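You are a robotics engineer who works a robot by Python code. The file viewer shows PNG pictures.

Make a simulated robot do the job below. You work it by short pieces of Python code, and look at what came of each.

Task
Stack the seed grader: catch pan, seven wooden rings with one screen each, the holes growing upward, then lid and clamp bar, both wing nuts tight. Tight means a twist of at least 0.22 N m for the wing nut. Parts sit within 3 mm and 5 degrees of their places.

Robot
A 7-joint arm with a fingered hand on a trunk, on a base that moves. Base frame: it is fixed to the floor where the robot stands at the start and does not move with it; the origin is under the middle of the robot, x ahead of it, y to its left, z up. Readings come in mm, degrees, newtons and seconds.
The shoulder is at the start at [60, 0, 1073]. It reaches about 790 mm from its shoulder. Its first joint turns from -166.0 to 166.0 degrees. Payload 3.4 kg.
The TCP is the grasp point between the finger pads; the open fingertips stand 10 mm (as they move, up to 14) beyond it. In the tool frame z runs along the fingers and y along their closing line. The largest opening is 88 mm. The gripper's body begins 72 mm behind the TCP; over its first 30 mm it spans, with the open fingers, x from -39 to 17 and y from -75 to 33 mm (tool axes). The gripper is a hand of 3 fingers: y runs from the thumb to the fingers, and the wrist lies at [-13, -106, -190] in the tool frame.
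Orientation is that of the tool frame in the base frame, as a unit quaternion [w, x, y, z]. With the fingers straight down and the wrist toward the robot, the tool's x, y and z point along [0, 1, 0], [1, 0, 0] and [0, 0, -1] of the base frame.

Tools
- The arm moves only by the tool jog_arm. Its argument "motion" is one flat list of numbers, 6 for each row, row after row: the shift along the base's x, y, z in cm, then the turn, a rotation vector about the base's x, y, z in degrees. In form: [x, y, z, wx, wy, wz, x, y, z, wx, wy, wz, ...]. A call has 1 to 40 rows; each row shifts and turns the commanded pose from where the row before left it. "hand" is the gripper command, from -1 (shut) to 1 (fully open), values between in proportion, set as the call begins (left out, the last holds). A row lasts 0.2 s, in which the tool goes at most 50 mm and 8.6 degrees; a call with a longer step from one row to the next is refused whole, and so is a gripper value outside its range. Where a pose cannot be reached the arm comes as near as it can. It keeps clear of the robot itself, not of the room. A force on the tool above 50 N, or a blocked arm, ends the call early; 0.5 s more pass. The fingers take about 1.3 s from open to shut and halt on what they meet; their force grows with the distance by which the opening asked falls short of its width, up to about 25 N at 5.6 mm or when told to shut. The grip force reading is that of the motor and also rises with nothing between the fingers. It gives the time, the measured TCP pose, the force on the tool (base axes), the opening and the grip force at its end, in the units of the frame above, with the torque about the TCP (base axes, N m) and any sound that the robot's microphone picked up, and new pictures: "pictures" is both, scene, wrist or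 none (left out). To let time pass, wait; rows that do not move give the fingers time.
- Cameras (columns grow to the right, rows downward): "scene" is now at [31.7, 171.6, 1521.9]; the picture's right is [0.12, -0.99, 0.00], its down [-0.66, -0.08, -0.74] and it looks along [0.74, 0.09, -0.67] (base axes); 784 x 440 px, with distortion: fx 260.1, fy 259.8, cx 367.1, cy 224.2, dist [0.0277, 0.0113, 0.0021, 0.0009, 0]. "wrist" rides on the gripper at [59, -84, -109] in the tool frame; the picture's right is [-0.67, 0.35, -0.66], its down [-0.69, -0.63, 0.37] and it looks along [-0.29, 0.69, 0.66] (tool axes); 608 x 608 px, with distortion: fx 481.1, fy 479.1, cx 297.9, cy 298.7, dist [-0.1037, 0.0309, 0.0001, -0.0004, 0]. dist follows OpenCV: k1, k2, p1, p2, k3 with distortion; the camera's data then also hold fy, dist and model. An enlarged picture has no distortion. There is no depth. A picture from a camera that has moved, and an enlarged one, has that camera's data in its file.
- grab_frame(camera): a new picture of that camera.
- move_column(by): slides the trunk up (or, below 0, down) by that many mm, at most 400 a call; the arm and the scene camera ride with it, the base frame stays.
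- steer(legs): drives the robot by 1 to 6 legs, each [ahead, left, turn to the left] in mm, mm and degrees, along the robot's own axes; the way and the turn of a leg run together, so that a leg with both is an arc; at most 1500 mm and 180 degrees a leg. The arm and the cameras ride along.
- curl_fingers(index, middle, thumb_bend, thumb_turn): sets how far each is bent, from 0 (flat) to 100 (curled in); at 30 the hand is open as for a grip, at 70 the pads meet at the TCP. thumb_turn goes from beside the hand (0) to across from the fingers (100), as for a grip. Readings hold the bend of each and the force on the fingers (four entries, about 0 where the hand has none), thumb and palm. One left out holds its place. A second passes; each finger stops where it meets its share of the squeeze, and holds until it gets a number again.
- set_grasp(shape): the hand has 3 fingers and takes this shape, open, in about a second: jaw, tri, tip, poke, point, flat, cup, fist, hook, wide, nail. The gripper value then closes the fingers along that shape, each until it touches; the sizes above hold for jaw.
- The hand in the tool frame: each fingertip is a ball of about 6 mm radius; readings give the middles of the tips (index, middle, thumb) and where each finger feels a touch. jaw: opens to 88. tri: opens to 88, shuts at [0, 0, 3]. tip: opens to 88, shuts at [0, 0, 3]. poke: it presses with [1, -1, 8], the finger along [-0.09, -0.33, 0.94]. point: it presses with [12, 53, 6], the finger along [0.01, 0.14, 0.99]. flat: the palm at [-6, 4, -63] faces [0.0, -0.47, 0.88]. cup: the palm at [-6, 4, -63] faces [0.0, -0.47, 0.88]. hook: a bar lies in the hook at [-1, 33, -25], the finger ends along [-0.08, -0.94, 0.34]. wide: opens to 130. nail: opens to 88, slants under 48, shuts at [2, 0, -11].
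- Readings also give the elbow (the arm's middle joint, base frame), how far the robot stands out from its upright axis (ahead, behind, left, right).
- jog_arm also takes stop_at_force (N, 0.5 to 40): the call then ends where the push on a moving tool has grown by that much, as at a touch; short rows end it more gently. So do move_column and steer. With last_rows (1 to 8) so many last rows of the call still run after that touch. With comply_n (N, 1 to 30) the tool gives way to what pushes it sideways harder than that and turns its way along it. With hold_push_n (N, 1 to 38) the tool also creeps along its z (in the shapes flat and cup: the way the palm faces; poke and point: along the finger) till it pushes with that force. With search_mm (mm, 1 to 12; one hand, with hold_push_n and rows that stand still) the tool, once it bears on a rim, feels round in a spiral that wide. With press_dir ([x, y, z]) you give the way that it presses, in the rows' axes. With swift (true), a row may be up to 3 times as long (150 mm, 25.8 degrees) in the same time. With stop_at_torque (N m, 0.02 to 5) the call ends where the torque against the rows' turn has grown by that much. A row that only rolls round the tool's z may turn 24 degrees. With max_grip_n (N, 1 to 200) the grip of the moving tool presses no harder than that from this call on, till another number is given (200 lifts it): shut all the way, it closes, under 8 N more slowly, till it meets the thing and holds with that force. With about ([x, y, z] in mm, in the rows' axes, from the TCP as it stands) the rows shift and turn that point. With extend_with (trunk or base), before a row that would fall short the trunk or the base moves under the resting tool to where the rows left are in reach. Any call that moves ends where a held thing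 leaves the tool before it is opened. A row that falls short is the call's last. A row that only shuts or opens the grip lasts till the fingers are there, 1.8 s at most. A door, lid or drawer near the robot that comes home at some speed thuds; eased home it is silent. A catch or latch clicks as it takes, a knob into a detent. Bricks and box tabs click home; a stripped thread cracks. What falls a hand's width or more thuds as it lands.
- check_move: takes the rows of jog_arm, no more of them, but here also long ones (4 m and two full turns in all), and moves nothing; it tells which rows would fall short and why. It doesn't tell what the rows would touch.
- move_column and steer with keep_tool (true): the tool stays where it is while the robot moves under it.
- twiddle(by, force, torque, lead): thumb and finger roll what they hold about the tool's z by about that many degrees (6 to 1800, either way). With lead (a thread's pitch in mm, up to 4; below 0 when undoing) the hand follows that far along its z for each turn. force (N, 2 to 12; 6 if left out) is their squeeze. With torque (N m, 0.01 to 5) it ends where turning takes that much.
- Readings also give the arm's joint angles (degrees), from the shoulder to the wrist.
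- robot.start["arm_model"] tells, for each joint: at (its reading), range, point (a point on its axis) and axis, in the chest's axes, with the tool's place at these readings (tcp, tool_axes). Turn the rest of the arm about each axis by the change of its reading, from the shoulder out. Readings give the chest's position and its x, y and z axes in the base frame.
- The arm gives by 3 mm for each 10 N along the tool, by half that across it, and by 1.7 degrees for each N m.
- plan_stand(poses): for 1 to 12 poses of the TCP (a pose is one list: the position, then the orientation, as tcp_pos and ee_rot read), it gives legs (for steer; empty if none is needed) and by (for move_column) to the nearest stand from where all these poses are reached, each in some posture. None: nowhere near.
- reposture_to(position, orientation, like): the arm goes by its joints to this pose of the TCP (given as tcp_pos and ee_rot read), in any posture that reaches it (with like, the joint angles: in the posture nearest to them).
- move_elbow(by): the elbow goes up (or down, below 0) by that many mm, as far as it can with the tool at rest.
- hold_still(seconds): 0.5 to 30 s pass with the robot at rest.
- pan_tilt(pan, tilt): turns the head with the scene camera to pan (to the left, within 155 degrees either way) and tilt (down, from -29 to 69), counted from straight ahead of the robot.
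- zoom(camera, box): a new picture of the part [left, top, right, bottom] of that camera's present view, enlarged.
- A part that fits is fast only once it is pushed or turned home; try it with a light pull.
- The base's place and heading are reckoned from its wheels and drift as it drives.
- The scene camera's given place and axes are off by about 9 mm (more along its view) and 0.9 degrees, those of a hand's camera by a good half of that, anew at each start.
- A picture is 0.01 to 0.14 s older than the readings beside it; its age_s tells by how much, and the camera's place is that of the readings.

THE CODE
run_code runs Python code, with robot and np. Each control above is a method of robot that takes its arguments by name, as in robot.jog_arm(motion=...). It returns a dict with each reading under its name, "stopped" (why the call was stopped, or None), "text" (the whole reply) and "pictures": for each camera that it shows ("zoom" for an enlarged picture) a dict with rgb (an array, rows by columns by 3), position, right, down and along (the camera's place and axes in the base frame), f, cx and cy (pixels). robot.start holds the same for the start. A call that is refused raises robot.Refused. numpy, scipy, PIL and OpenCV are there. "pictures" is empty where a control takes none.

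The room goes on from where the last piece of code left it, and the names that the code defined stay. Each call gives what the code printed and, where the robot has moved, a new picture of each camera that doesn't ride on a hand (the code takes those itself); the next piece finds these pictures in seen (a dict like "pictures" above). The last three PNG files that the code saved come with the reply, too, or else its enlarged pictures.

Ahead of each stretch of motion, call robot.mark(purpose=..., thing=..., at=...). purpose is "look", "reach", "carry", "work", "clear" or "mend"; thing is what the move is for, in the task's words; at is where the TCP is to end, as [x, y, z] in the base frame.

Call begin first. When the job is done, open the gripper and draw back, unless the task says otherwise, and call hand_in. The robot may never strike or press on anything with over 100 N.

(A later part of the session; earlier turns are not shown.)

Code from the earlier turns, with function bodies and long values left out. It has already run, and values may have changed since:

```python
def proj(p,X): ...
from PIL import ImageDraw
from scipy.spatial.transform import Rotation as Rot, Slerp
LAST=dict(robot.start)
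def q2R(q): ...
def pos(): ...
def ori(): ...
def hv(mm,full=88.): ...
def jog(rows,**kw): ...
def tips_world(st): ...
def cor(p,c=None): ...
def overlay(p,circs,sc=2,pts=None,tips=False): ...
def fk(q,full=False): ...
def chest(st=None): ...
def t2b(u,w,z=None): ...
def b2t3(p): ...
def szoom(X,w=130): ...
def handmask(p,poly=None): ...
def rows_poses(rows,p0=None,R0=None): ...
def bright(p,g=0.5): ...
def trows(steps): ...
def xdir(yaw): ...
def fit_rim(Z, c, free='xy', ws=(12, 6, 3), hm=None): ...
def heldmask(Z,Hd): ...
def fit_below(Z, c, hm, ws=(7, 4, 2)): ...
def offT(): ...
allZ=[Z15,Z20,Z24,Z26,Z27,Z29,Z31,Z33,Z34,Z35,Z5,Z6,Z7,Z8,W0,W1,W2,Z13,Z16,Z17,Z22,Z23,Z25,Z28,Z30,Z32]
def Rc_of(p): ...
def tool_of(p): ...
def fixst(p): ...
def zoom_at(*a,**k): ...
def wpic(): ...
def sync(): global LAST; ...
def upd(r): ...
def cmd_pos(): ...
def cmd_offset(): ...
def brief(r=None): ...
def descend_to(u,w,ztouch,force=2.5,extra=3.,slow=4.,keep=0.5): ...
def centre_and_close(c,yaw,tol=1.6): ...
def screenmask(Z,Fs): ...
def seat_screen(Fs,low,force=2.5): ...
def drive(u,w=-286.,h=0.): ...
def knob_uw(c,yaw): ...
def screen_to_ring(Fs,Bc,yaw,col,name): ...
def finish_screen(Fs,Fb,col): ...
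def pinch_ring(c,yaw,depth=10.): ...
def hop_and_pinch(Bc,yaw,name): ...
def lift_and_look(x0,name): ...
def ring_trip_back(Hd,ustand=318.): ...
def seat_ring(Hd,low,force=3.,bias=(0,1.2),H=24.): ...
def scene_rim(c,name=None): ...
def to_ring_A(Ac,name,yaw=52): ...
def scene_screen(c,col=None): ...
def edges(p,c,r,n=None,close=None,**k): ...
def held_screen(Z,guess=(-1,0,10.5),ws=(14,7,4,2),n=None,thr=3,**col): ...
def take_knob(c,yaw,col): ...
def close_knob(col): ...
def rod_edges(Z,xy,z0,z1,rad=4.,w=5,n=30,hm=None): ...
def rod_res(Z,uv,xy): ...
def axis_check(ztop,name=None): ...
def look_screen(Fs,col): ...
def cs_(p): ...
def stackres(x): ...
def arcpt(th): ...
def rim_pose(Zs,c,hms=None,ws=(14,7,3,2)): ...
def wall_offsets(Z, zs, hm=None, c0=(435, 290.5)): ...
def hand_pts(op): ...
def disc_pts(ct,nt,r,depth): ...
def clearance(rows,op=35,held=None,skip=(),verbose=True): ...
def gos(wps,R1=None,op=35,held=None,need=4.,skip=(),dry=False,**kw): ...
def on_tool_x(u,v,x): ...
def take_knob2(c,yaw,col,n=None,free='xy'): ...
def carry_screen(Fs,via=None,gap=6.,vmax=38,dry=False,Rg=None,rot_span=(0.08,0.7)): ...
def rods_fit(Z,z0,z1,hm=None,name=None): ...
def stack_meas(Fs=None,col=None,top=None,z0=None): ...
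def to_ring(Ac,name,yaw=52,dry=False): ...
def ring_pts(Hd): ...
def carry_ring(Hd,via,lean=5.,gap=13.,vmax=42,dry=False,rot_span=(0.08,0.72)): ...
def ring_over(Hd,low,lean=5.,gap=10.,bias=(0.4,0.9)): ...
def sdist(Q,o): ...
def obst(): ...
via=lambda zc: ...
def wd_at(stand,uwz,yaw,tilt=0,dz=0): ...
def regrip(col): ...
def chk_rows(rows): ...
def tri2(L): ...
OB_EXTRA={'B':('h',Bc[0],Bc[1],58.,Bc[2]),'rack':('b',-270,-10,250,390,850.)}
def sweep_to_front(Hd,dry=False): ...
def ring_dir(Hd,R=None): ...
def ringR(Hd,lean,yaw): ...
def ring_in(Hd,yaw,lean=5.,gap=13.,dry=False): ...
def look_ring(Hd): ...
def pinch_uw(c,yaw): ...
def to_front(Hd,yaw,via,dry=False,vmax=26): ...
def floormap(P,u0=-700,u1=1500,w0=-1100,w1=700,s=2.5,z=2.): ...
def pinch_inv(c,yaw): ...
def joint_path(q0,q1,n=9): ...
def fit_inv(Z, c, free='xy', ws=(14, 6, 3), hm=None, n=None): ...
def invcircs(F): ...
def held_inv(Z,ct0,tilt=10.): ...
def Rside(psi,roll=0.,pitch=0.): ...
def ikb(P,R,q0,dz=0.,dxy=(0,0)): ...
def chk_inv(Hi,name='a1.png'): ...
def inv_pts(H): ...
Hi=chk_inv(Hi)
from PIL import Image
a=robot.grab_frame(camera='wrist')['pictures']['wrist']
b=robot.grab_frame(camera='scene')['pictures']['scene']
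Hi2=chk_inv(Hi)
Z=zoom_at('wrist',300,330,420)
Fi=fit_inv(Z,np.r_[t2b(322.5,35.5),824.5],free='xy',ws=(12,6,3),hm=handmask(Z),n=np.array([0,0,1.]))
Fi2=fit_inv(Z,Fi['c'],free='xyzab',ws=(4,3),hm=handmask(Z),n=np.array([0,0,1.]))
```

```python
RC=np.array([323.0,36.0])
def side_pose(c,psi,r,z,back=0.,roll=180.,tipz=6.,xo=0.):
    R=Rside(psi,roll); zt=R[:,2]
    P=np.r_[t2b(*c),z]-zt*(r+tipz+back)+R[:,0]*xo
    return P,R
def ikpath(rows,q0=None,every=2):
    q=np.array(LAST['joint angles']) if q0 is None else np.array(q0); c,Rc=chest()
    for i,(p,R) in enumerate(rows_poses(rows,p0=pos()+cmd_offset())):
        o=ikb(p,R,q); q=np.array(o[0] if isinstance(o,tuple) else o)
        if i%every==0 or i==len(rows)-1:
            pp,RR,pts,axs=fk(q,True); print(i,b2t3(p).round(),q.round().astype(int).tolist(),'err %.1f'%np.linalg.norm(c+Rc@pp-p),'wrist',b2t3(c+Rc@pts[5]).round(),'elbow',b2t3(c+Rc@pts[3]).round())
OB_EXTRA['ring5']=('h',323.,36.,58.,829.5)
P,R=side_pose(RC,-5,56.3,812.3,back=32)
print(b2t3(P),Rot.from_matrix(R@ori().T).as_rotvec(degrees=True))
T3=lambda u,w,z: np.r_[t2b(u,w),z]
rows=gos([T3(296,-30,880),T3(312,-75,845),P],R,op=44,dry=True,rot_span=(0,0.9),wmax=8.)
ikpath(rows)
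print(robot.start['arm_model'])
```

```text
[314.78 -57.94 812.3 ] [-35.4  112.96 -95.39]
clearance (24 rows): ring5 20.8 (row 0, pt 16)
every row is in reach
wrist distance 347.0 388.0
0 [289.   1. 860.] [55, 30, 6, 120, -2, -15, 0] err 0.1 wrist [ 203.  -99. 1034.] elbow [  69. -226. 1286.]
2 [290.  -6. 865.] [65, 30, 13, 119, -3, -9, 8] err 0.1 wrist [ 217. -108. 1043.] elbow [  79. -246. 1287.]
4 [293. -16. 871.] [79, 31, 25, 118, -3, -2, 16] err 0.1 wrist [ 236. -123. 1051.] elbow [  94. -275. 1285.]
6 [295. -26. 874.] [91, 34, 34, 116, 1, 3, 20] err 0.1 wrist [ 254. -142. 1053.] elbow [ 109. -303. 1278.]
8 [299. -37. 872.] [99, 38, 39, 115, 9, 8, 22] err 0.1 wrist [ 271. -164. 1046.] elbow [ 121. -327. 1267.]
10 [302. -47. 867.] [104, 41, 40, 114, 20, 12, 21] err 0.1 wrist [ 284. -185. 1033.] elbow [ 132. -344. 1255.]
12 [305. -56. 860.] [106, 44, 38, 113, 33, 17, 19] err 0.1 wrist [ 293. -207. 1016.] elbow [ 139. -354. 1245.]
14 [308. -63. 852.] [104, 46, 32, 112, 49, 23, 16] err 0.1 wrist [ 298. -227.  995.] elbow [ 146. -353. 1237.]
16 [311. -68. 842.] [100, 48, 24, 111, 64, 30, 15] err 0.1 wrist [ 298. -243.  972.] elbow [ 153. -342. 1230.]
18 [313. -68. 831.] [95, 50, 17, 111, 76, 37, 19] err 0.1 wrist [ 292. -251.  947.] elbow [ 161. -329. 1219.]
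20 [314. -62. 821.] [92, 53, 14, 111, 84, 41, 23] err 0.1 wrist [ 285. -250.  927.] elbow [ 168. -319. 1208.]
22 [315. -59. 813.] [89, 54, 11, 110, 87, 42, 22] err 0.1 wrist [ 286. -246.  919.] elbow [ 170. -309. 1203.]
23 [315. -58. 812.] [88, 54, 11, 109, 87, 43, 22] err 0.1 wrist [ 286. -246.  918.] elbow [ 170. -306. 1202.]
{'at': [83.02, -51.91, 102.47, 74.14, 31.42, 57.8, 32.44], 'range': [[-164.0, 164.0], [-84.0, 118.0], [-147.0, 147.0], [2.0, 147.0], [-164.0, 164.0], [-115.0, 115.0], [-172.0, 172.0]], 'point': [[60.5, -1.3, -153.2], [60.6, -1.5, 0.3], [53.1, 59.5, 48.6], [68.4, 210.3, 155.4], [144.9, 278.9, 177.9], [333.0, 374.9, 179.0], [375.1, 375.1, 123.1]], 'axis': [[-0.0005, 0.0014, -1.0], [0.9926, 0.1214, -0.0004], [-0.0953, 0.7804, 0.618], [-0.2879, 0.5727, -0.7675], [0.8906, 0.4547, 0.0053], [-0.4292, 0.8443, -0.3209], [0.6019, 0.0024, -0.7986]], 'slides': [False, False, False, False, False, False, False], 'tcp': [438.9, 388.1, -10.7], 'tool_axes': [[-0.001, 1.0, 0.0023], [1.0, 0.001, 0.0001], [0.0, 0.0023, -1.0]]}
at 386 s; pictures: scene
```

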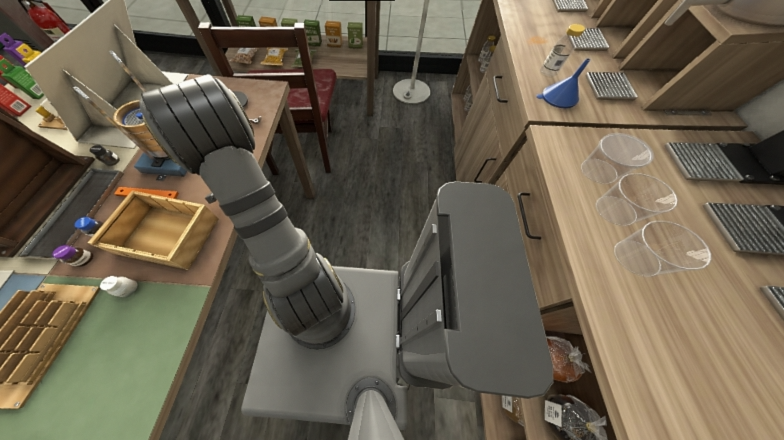

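```python
def seq_rows(segs,p0=None,R0=None):
    p=pos()+cmd_offset() if p0 is None else p0; R=ori() if R0 is None else R0; out=[]
    for P1,R1,n in segs:
        rv=Rot.from_matrix(R1@R.T).as_rotvec(degrees=True)
        out+= [np.r_[(P1-p)/10/n,rv/n]]*n; p,R=P1,R1
    return np.array(out)
for psi in (-5,-15,5):
    P0,R0=side_pose(RC,psi,56.3,812.3,back=32); P1,_=side_pose(RC,psi,56.3,812.3)
    P2=P1+[0,0,78]
    rows=seq_rows([(T3(300,-40,872),Rot.from_rotvec(Rot.from_matrix(R0@ori().T).as_rotvec()*0.45).as_matrix()@ori(),5),(P0,R0,5),(P1,R0,1),(P2,R0,2),(P2,Rside(psi,90),8),(P2,Rside(psi,0),8),(P1+[0,0,5],Rside(psi,0),2)])
    print(psi,chk_rows(rows))
    if psi==-5: ikpath(rows)
```

```text
-5 every row is in reach
fingertips at the last pose, as now bent (base frame): [[1388.0, -610.0, 841.0], [1400.0, -600.0, 841.0], [1394.0, -607.0, 794.0]]
0 [291.  -6. 862.] [65, 30, 13, 119, -3, -10, 8] err 0.1 wrist [ 217. -108. 1040.] elbow [  81. -245. 1286.]
2 [295. -23. 867.] [88, 34, 31, 116, -2, 1, 21] err 0.1 wrist [ 250. -137. 1047.] elbow [ 109. -295. 1277.]
4 [300. -40. 872.] [102, 39, 40, 114, 10, 10, 25] err 0.1 wrist [ 277. -172. 1043.] elbow [ 126. -337. 1262.]
6 [306. -47. 848.] [108, 50, 40, 111, 29, 16, 28] err 0.1 wrist [ 295. -206.  996.] elbow [ 153. -365. 1224.]
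8 [312. -54. 824.] [110, 58, 36, 110, 54, 22, 27] err 0.1 wrist [ 294. -235.  944.] elbow [ 169. -381. 1190.]
10 [318. -26. 812.] [101, 61, 30, 107, 75, 27, 26] err 0.1 wrist [ 288. -214.  918.] elbow [ 181. -350. 1178.]
12 [318. -26. 890.] [95, 42, 24, 113, 77, 35, 37] err 0.1 wrist [ 288. -214.  996.] elbow [ 139. -323. 1248.]
14 [318. -26. 890.] [93, 41, 23, 122, 113, 33, -13] err 0.1 wrist [ 249. -210.  983.] elbow [ 134. -317. 1254.]
16 [318. -26. 890.] [83, 42, 14, 126, 140, 49, -51] err 0.1 wrist [ 218. -208.  956.] elbow [ 137. -286. 1248.]
18 [318. -26. 890.] [99, 55, 30, 126, 146, 60, -90] err 0.1 wrist [ 199. -206.  919.] elbow [ 171. -338. 1201.]
20 [318. -26. 890.] [110, 72, 37, 121, 135, 68, -119] err 0.1 wrist [ 196. -206.  878.] elbow [ 188. -385. 1133.]
22 [318. -26. 890.] [107, 79, 34, 112, 123, 79, -133] err 0.1 wrist [ 208. -207.  838.] elbow [ 195. -377. 1100.]
24 [318. -26. 890.] [105, 85, 32, 102, 109, 87, -145] err 0.1 wrist [ 235. -209.  806.] elbow [ 197. -371. 1071.]
26 [318. -26. 890.] [108, 92, 36, 90, 92, 88, -156] err 0.1 wrist [ 272. -212.  788.] elbow [ 193. -380. 1039.]
28 [318. -26. 890.] [115, 103, 49, 79, 63, 82, -163] err 0.1 wrist [ 314. -216.  784.] elbow [ 176. -401.  995.]
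30 [318. -26. 817.] [101, 111, 38, 58, 74, 95, -162] err 0.1 wrist [ 314. -216.  711.] elbow [ 174. -344.  960.]
-15 every row is in reach
fingertips at the last pose, as now bent (base frame): [[1380.0, -615.0, 841.0], [1393.0, -607.0, 841.0], [1385.0, -613.0, 794.0]]
5 every row is in reach
fingertips at the last pose, as now bent (base frame): [[1397.0, -603.0, 841.0], [1407.0, -592.0, 841.0], [1401.0, -600.0, 794.0]]
at 386 s; pictures: scene
```

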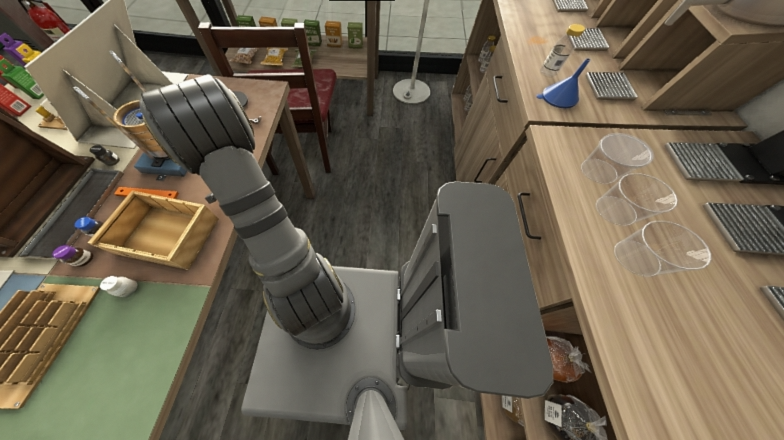

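```python
PSI=-8.
P,R=side_pose(RC,PSI,56.3,812.3,back=22)
robot.mark(purpose='mend',thing='wooden ring 5, side pinch to turn it over',at=[float(x) for x in side_pose(RC,PSI,56.3,812.3)[0]])
r=gos([T3(296,-30,880),T3(310,-72,842),P],R,op=46,rot_span=(0,0.9),wmax=8.,hand=hv(46,130),need=8); brief()
print(LAST['fingertips'],b2t3(tips_world(LAST)[0]) if 0 else '')
Wp=wpic(); overlay(bright(Wp,.8),invcircs(Fi2),tips=True).save('a1.png')
```

```text
clearance (24 rows): ring5 16.0 (row 23, pt 0)
Traceback (most recent call last):
  File "code11", line 52, in jog
    r=upd(robot.jog_arm(motion=[round(float(x),4) for x in rows[i:i+40].ravel()],**k))
  File "code67", line 22, in upd
    if 'tcp_pos' in r: sync()
                       ~~~~^^
  File "code67", line 18, in sync
    P,R=tool_of(robot.grab_frame(camera='wrist')['pictures']['wrist']); LAST=dict(LAST); LAST['tcp_raw']=LAST.get('tcp_raw',LAST['tcp_pos']); LAST['tcp_pos']=P.tolist(); LAST['ee_rot']=R2q(R)
        ~~~~~~~^^^^^^^^^^^^^^^^^^^^^^^^^^^^^^^^^^^^^^^^^^^^^^^^^^^^^^^
  File "code67", line 8, in tool_of
    R=Rc_of(p)@RC.T; return np.asarray(p['position'],float)-R@TCAM,R
      ~~~~~~~~^~~~~
ValueError: matmul: Input operand 1 has a mismatch in its core dimension 0, with gufunc signature (n?,k),(k,m?)->(n?,m?) (size 2 is different from 3)
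at 391 s; pictures: scene
```

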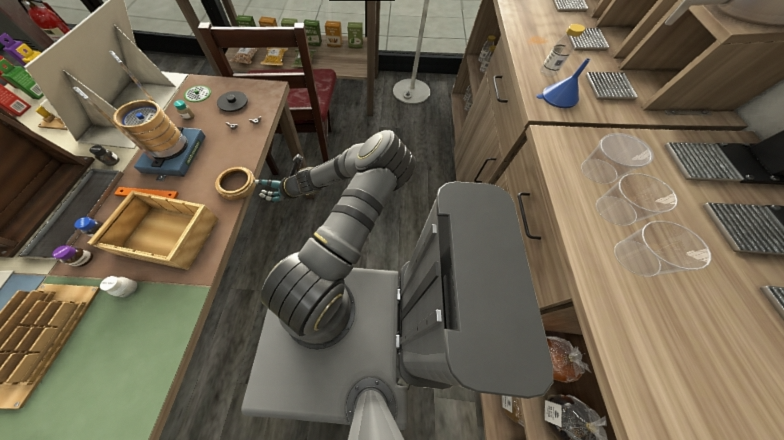

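```python
import linecache,re
R5=np.array([323.0,36.0])
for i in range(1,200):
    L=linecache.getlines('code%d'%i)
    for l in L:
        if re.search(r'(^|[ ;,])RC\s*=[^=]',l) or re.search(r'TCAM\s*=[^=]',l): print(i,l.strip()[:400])
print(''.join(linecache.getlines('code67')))
```

```text
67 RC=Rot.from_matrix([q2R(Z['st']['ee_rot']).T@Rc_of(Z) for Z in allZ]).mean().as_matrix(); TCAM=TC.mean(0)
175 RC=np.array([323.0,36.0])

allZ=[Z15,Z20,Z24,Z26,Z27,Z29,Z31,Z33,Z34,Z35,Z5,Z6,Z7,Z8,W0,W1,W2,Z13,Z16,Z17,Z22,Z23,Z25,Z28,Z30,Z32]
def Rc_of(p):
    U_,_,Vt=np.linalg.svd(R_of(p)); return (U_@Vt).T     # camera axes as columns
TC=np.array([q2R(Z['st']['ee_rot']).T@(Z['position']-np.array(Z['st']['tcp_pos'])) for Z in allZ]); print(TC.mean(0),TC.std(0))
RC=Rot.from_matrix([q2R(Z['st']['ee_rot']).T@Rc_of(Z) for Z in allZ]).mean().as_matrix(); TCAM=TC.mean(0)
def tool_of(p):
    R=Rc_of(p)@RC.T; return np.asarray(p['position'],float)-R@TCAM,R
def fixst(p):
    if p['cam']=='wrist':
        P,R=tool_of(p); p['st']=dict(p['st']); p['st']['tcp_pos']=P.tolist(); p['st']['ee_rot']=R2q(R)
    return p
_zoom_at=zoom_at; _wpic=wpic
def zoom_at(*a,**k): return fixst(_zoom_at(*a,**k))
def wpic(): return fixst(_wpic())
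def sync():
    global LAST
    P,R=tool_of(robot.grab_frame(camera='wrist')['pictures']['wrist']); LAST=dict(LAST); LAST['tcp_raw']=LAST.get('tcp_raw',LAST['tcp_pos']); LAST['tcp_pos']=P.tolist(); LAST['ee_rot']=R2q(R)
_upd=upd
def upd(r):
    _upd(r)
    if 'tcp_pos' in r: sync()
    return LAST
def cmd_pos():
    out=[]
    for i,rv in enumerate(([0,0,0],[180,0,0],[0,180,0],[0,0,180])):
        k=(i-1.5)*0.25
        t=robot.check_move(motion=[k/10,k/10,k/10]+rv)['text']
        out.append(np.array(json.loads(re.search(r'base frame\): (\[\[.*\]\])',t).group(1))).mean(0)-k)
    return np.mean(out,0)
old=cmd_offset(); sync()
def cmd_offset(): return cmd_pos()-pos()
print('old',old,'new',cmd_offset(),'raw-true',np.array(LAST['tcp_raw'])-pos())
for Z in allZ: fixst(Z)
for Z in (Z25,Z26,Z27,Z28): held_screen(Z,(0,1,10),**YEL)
at 391 s; pictures: none, as the robot has not moved
```

```python
RR_=Rot.from_matrix([q2R(Z['st']['ee_rot']).T@Rc_of(Z) for Z in allZ]); RC=RR_.mean().as_matrix(); print((RR_*RR_.mean().inv()).magnitude().max()); RC_BACKUP=RC.copy(); print(RC)
sync(); brief(); print(LAST['fingertips'],np.array(LAST['tcp_raw'])-pos())
def tipsT(): return np.array([b2t3(pos()+ori()@np.array(t)) for t in LAST['fingertips']]).round(1)
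print(tipsT())
Wp=wpic(); overlay(bright(Wp,.8),invcircs(Fi2),tips=True).save('a1.png')
Zs=szoom(np.r_[t2b(318,-15),812.],110); overlay(Zs,invcircs(Fi2),sc=1.5 if 0 else 1).save('a2.png')
```

```text
1.4298836417560308e-15
[[-0.67 -0.69 -0.28]
 [ 0.35 -0.63  0.69]
 [-0.66  0.37  0.66]]
t 390.6 tcp [311.5 -49.2 814.2] cmd-true [-0.3  1.9 -1.9] F [-0.8  0.5 -0.2] open 44.8 grip 0.1 [0.0, 0.1, 0.0] q [122, 72, 49, 111, 42, 11, 45] 
[[5.1, 29.1, 3.9], [-8.4, 29.0, 4.0], [-0.5, -29.0, 2.8]] [ 0.87  1.51 -1.6 ]
[[317.1 -45.9 785.1]
 [303.7 -43.9 785.2]
 [311.5 -46.4 843.2]]
at 391 s; pictures: scene, a1.png, a2.png
```

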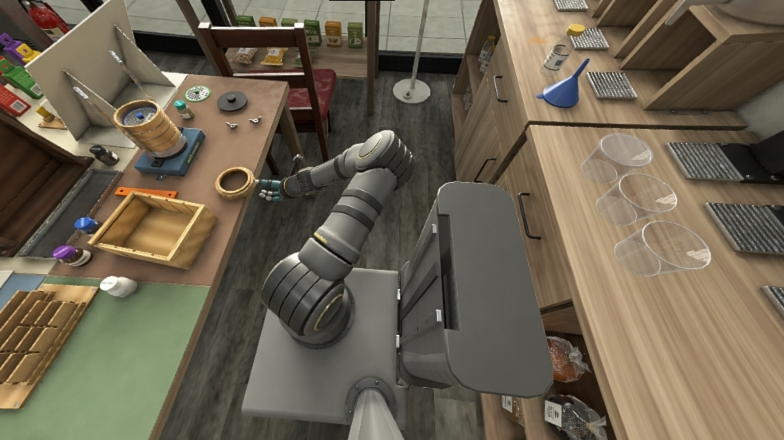

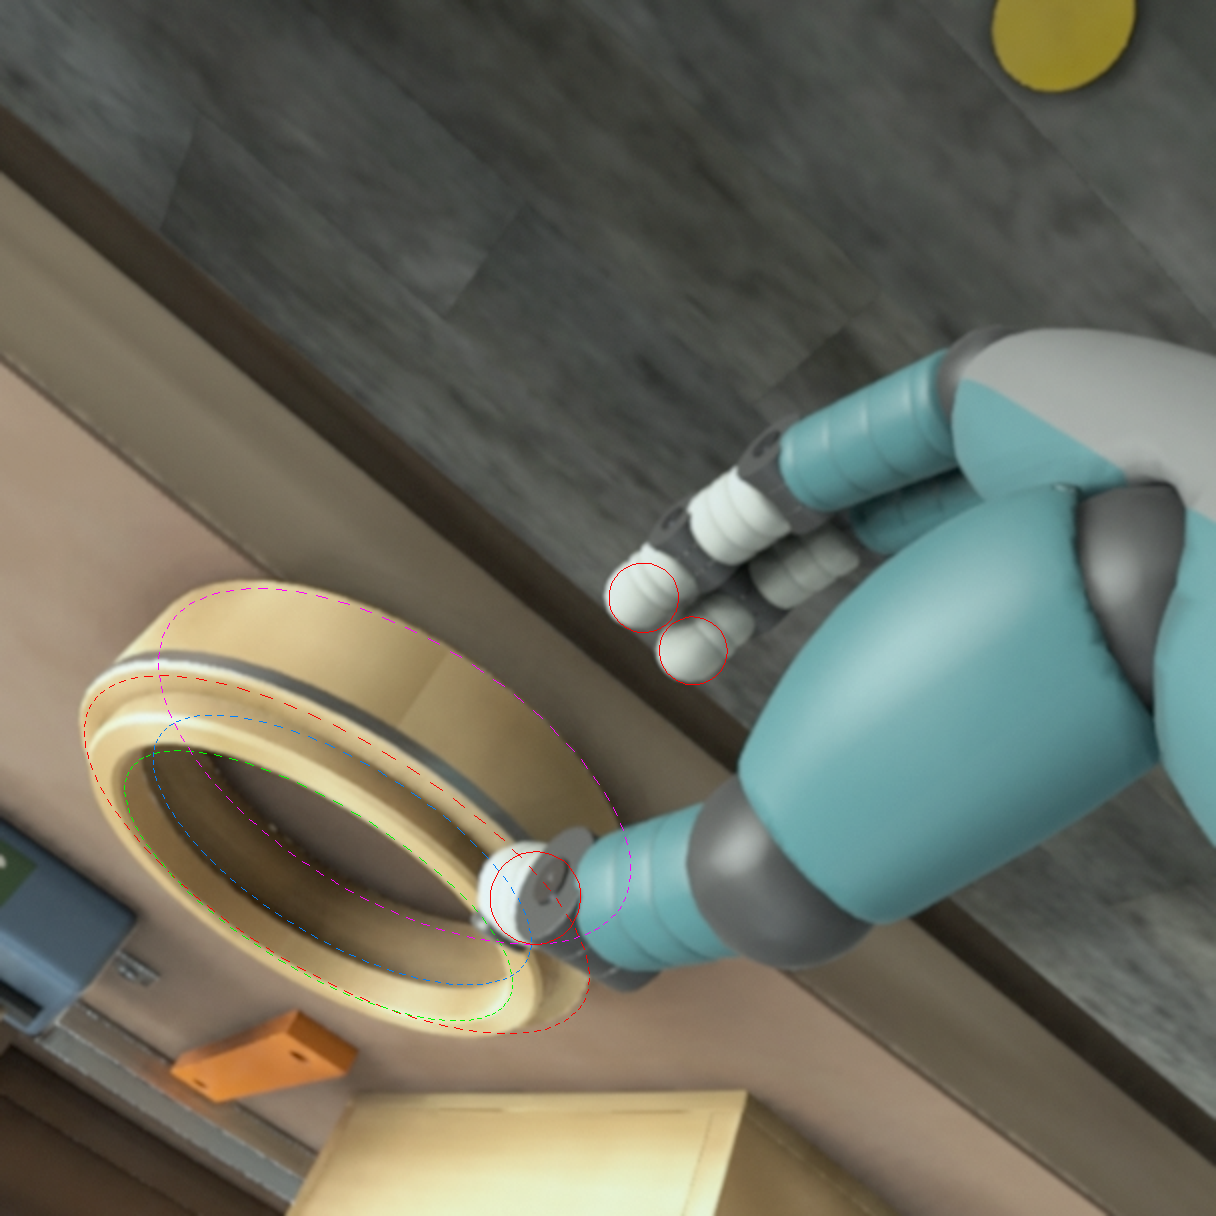

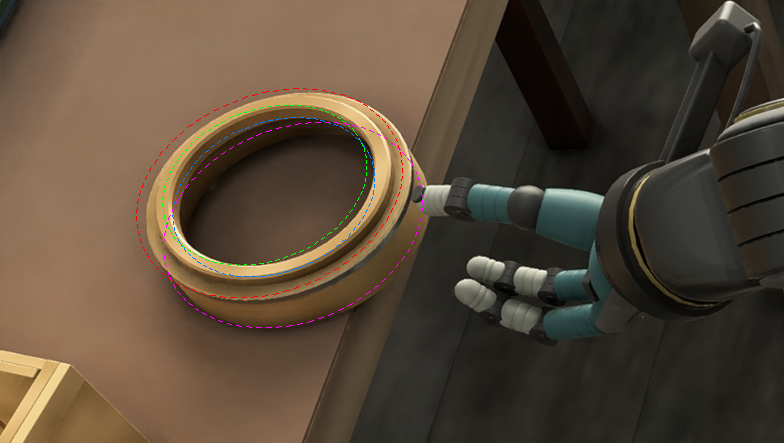

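```python
Zfl1=zoom_at('wrist',532,30,110); Image.fromarray(Zfl1['rgb']).save('a2.png')
Z=zoom_at('wrist',190,400,330); Zside=Z
Fs1=fit_inv(Z,Fi2['c'],free='xy',ws=(14,8,4),hm=handmask(Z),n=np.array([0,0,1.]))
Fs2=fit_inv(Z,Fs1['c'],free='xyz',ws=(6,3),hm=handmask(Z),n=np.array([0,0,1.]))
I=overlay(bright(Z,.9),invcircs(Fs2),pts=Fs2['pts'],tips=True); d=ImageDraw.Draw(I)
for w_,col in((-2,(255,255,0)),(-6,(0,255,255))):
    uv=(proj(cor(Z),np.array([np.r_[t2b(u,w_),800.5] for u in np.linspace(200,460,40)]))+0.5)*2-0.5
    for k in range(0,38,2): d.line([tuple(uv[k]),tuple(uv[k+1])],fill=col)
I.save('a1.png')
```

```text
inverted ring [324.8   35.69 824.79] lean [0. 0.] in tool [  1.32 -10.27  85.91] med 0.28 inl 0.78 [10, 12, 62, 57, 45, 41]
inverted ring [325.08  33.08 826.63] lean [0. 0.] in tool [  1.97 -12.12  83.37] med 0.13 inl 1.00 [4, 3, 62, 44, 65, 40]
at 391 s; pictures: a2.png, a1.png
```

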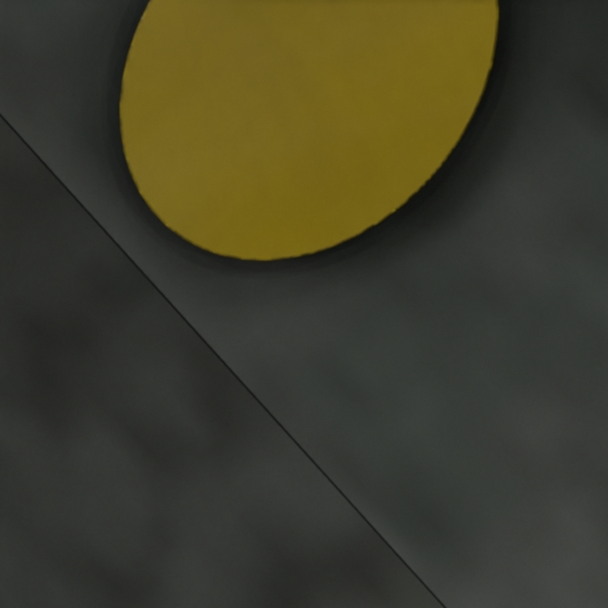

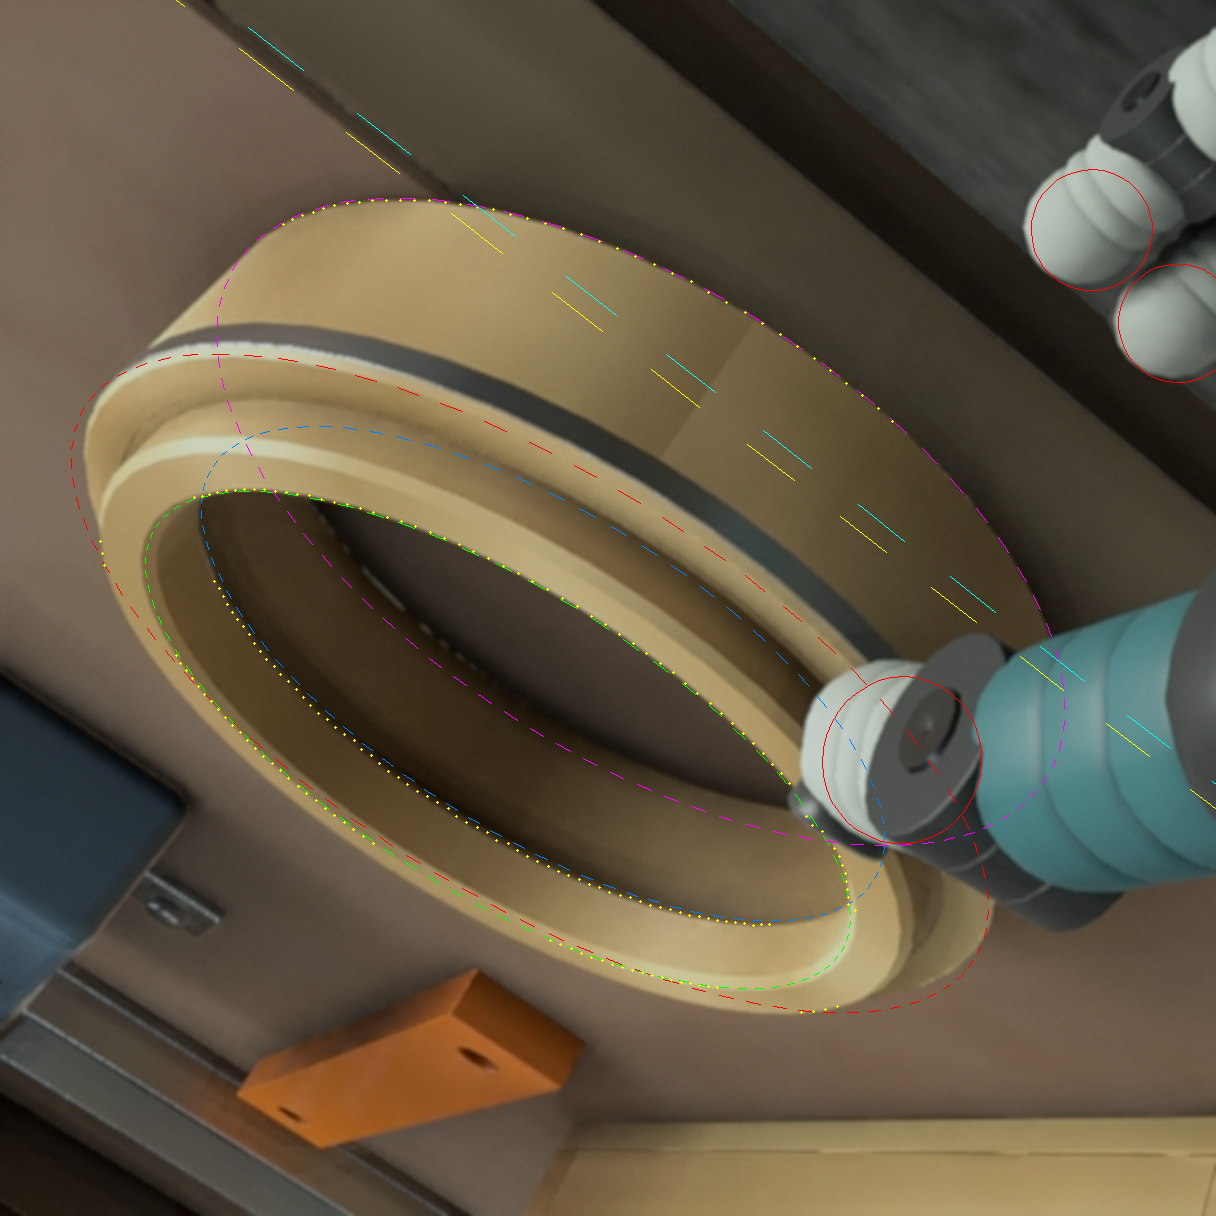

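```python
R=ori(); tgt=pos()+R@np.array([2.5,0,24.0])+[0,0,0.5]
print(b2t3(tgt))
d=tgt-(pos()+cmd_offset())
r=jog([np.r_[d*f/10,0,0,0] for f in (0.3,0.35,0.25,0.1)],hand=hv(36,130),stop_at_force=4); brief(); print(tipsT(),LAST['fingertips'])
Z=zoom_at('wrist',250,380,330)
F=fit_inv(Z,Fs2['c'],free='xyz',ws=(10,6,3),hm=handmask(Z),n=np.array([0,0,1.]))
overlay(bright(Z,.9),invcircs(F),pts=F['pts'],tips=True).save('a1.png')
```

```text
[317.34 -25.74 814.78]
t 392.1 tcp [316.2 -28.1 814.5] cmd-true [1.1 2.4 0.5] F [ 0.  -0.1  0.1] open 35.0 grip 0.1 [0.0, 0.1, 0.1] q [119, 73, 49, 109, 43, 10, 47] 
[[321.6 -23.9 790.7]
 [307.1 -23.8 790.6]
 [315.5 -24.9 838.5]] [[4.8, 23.8, 4.8], [-9.6, 23.9, 2.9], [-1.2, -24.0, 3.2]]
inverted ring [325.25  33.56 824.93] lean [0. 0.] in tool [  0.37 -10.26  62.36] med 0.11 inl 1.00 [4, 52, 54, 65, 37]
at 392 s; pictures: scene, a1.png
```

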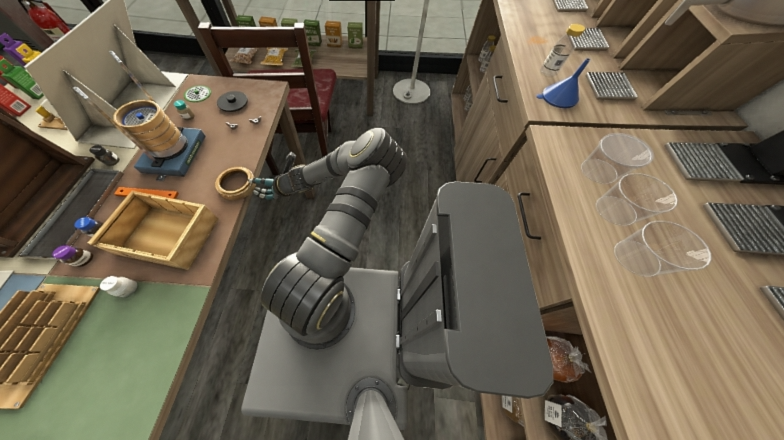

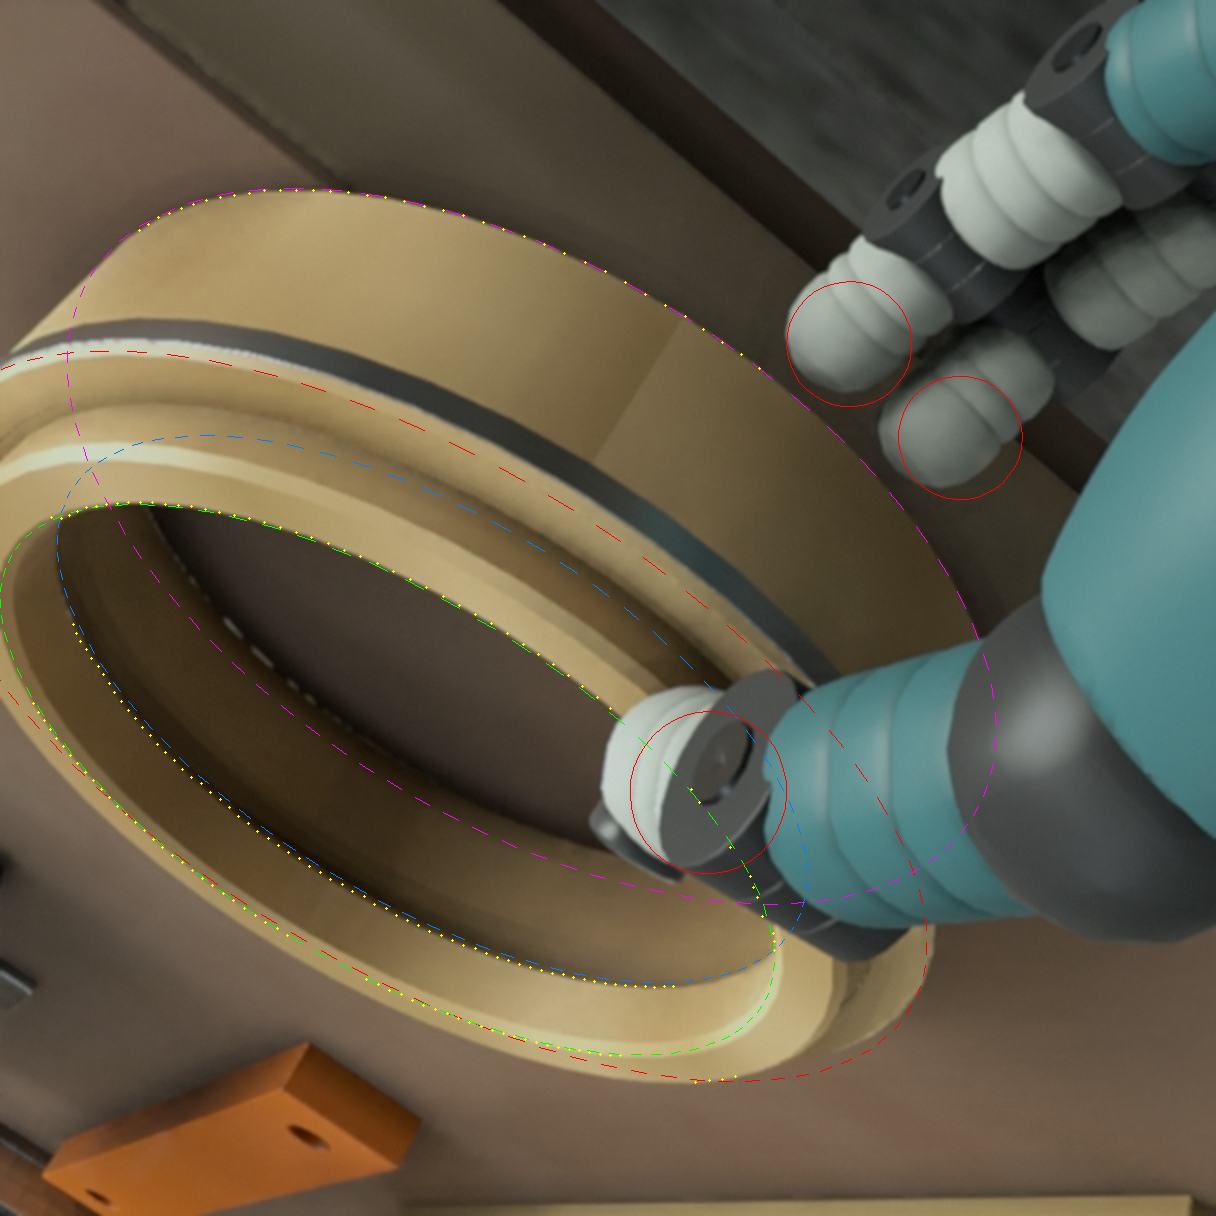

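```python
R=ori(); d=R@np.array([0.5,0.8,3.0])
r=jog([np.r_[d*f/10,0,0,0] for f in (0.6,0.4)]); brief()
Z=zoom_at('wrist',250,380,330)
F=fit_inv(Z,F['c'],free='xyz',ws=(8,5,3),hm=handmask(Z),n=np.array([0,0,1.]))
ct=ori().T@(F['c']-pos()); print(ct)
if 58.4<ct[2]<60.3 and -12.8<ct[1]<-9.8:
    r=jog(np.zeros((1,6)),hand=-1,max_grip_n=18); brief(); print(LAST['fingertips'])
    Z=zoom_at('wrist',250,380,330)
    F=fit_inv(Z,F['c'],free='xyzab',ws=(10,6,3),hm=handmask(Z),n=np.array([0,0,1.]))
overlay(bright(Z,.9),invcircs(F),pts=F['pts'],tips=True).save('a1.png')
```

```text
t 392.9 tcp [318.1 -23.4 814.7] cmd-true [ 0.   0.5 -0.4] F [0.6 0.  0. ] open 35.0 grip 0.1 [0.0, 0.0, 0.0] q [118, 73, 49, 108, 43, 10, 47] 
inverted ring [325.89  34.47 825.42] lean [0. 0.] in tool [ -0.37 -10.51  58.45] med 0.14 inl 1.00 [5, 50, 53, 65, 36]
[ -0.37 -10.51  58.45]
t 394.2 tcp [318.2 -23.4 814.5] cmd-true [-0.   0.5 -0.2] F [ 0.4 -0.2  0.4] open 17.2 grip 18.0 [9.7, 4.0, 14.0] q [118, 73, 49, 108, 43, 10, 47] 
   >> mean force: [0.0, -0.29, 0.16] / touch: [[6.3, 10.1, 4.5], [-8.5, 10.4, 3.5], [0.0, -14.2, 3.2]]
[[5.6, 13.4, 3.5], [-8.3, 14.3, 2.8], [-0.4, -18.3, 3.2]]
inverted ring [328.48  25.63 830.6 ] lean [-0.55  0.97] in tool [  3.3  -15.91  50.05] med 0.09 inl 1.00 [4, 41, 48, 65, 1]
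at 394 s; pictures: scene, a1.png
```

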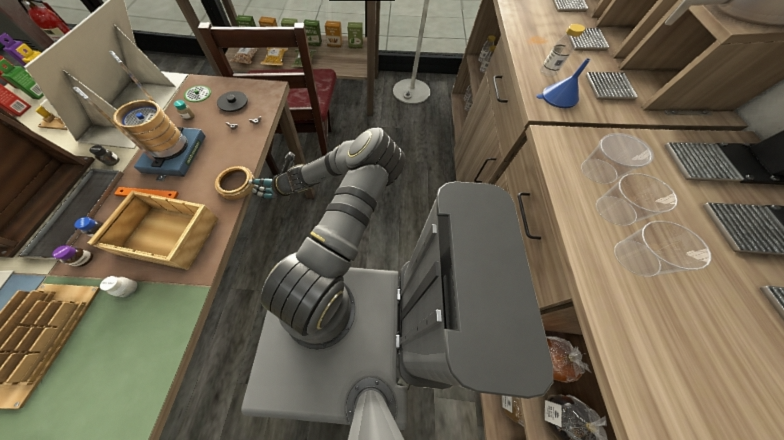

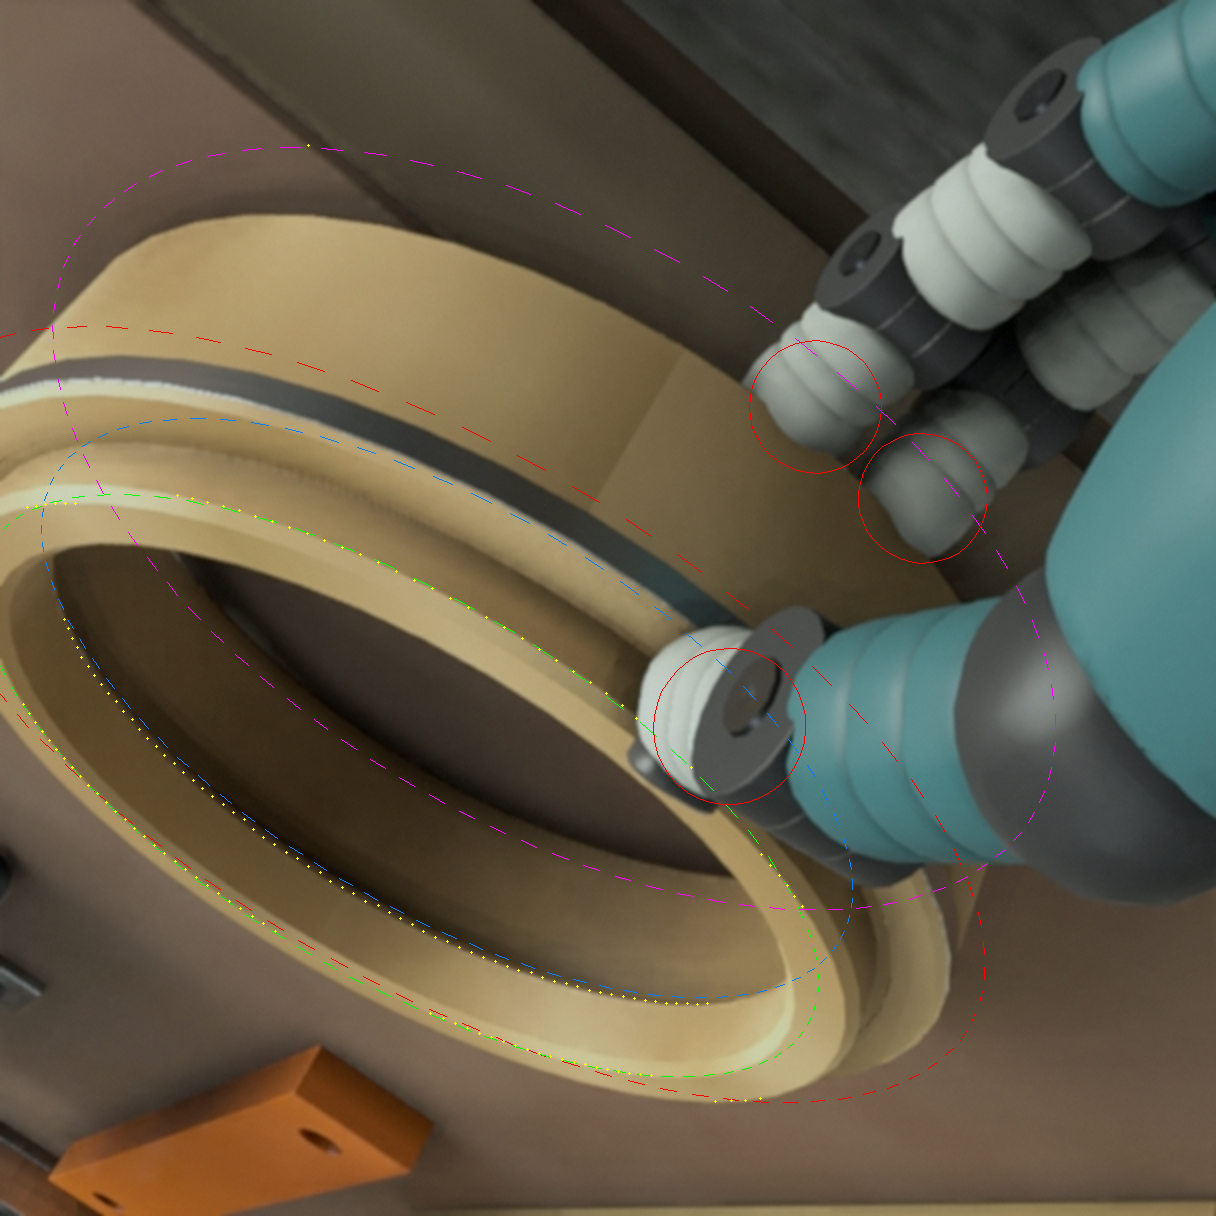

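```python
import io,contextlib
def multi_inv(Z,c0,n0,dcs,tilts,axis):
    best=None; R=ori()
    for dc in dcs:
        for t in tilts:
            n=Rot.from_rotvec(axis*np.radians(t)).apply(n0)
            with contextlib.redirect_stdout(io.StringIO()):
                try: H=fit_inv(Z,c0+R@np.array(dc,float),free='xyzab',ws=(10,6,3),hm=handmask(Z),n=n)
                except Exception: continue
            sc=len(H['pts'])*H['inl']
            if best is None or sc>best[0]: best=(sc,H)
    return fit_inv(Z,best[1]['c'],free='xyzab',ws=(4,3),hm=handmask(Z),n=best[1]['n'])
R=ori()
F=multi_inv(Z,pos()+R@np.array([-0.4,-12.5,59]),-R[:,1],[(0,0,0),(0,-1,2),(0,1,0),(0,-2,0)],(-2,0,2),R[:,0])
print(R.T@F['n'])
overlay(bright(Z,.9),invcircs(F),pts=F['pts'],tips=True).save('a1.png')
```

```text
inverted ring [325.53  36.1  827.8 ] lean [-1.25  2.18] in tool [ -1.08 -13.06  59.99] med 0.07 inl 1.00 [3, 65, 57, 65, 36]
[-0.03 -1.    0.04]
at 394 s; pictures: a1.png
```

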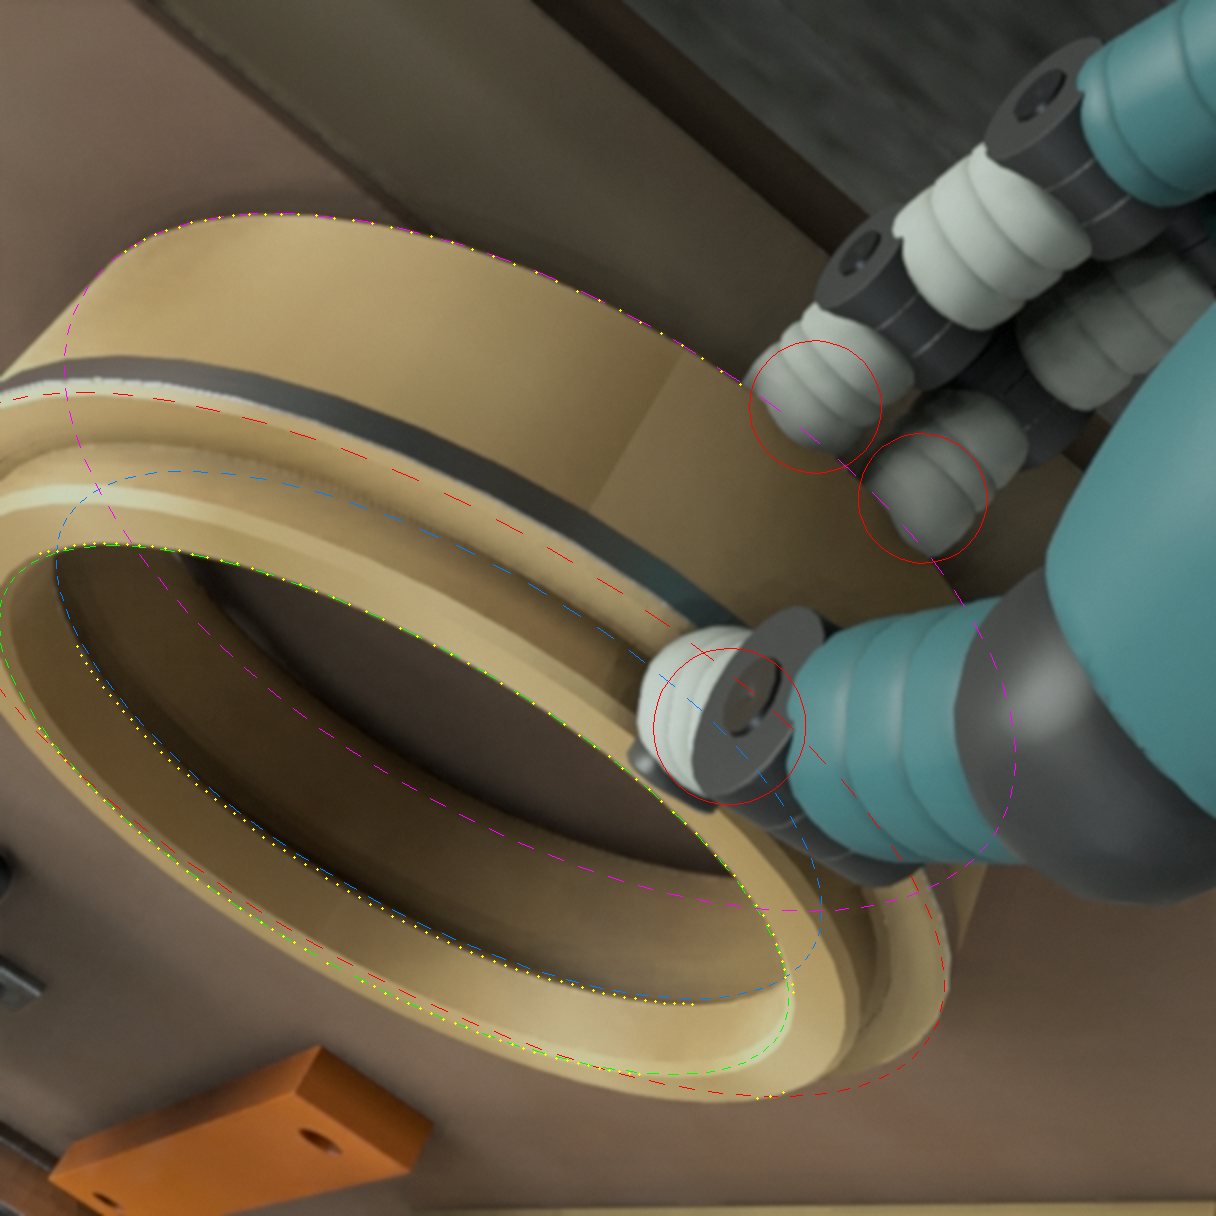

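```python
def chk_side(F0ct,F0nt,name='a1.png'):
    R=ori(); Z=zoom_at('wrist',230,380,380)
    F=multi_inv(Z,pos()+R@F0ct,R@F0nt,[(0,0,0),(0,2,0),(0,-2,0),(3,0,0),(-3,0,0)],(-2,0,2),R[:,0])
    print('nt',(R.T@F['n']).round(3),LAST['fingertips']); overlay(bright(Z,.9),invcircs(F),pts=F['pts'],tips=True).save(name); return F
robot.mark(purpose='mend',thing='wooden ring 5, lifted to turn it upright',at=[float(x) for x in pos()+[0,0,78]])
r=jog(trows([(0,0,3),(0,0,6),(0,0,7),(0,0,4)])); brief()
F1=chk_side(F['ct'],F['nt'])
```

```text
t 395.0 tcp [318.5 -23.1 814.4] cmd-true [-0.6  0.2  0.6] F [-0.2 -0.6  0.6] open 1.1 grip 0.0 [0.1, 0.0, 0.0] q [118, 73, 49, 108, 43, 10, 47] | stopped
   >> stopped in row 2: the held thing left the tool; the commanded pose is now the measured one
inverted ring [334.68  30.39 831.16] lean [-1.31  6.13] in tool [  8.57 -16.58  55.33] med 0.19 inl 0.96 [3, 9, 36, 28, 33, 1]
nt [-0.04 -0.99  0.11] [[4.8, 5.1, 4.3], [-8.5, 5.8, 4.0], [0.1, -7.8, 2.6]]
at 395 s; pictures: scene, a1.png
```

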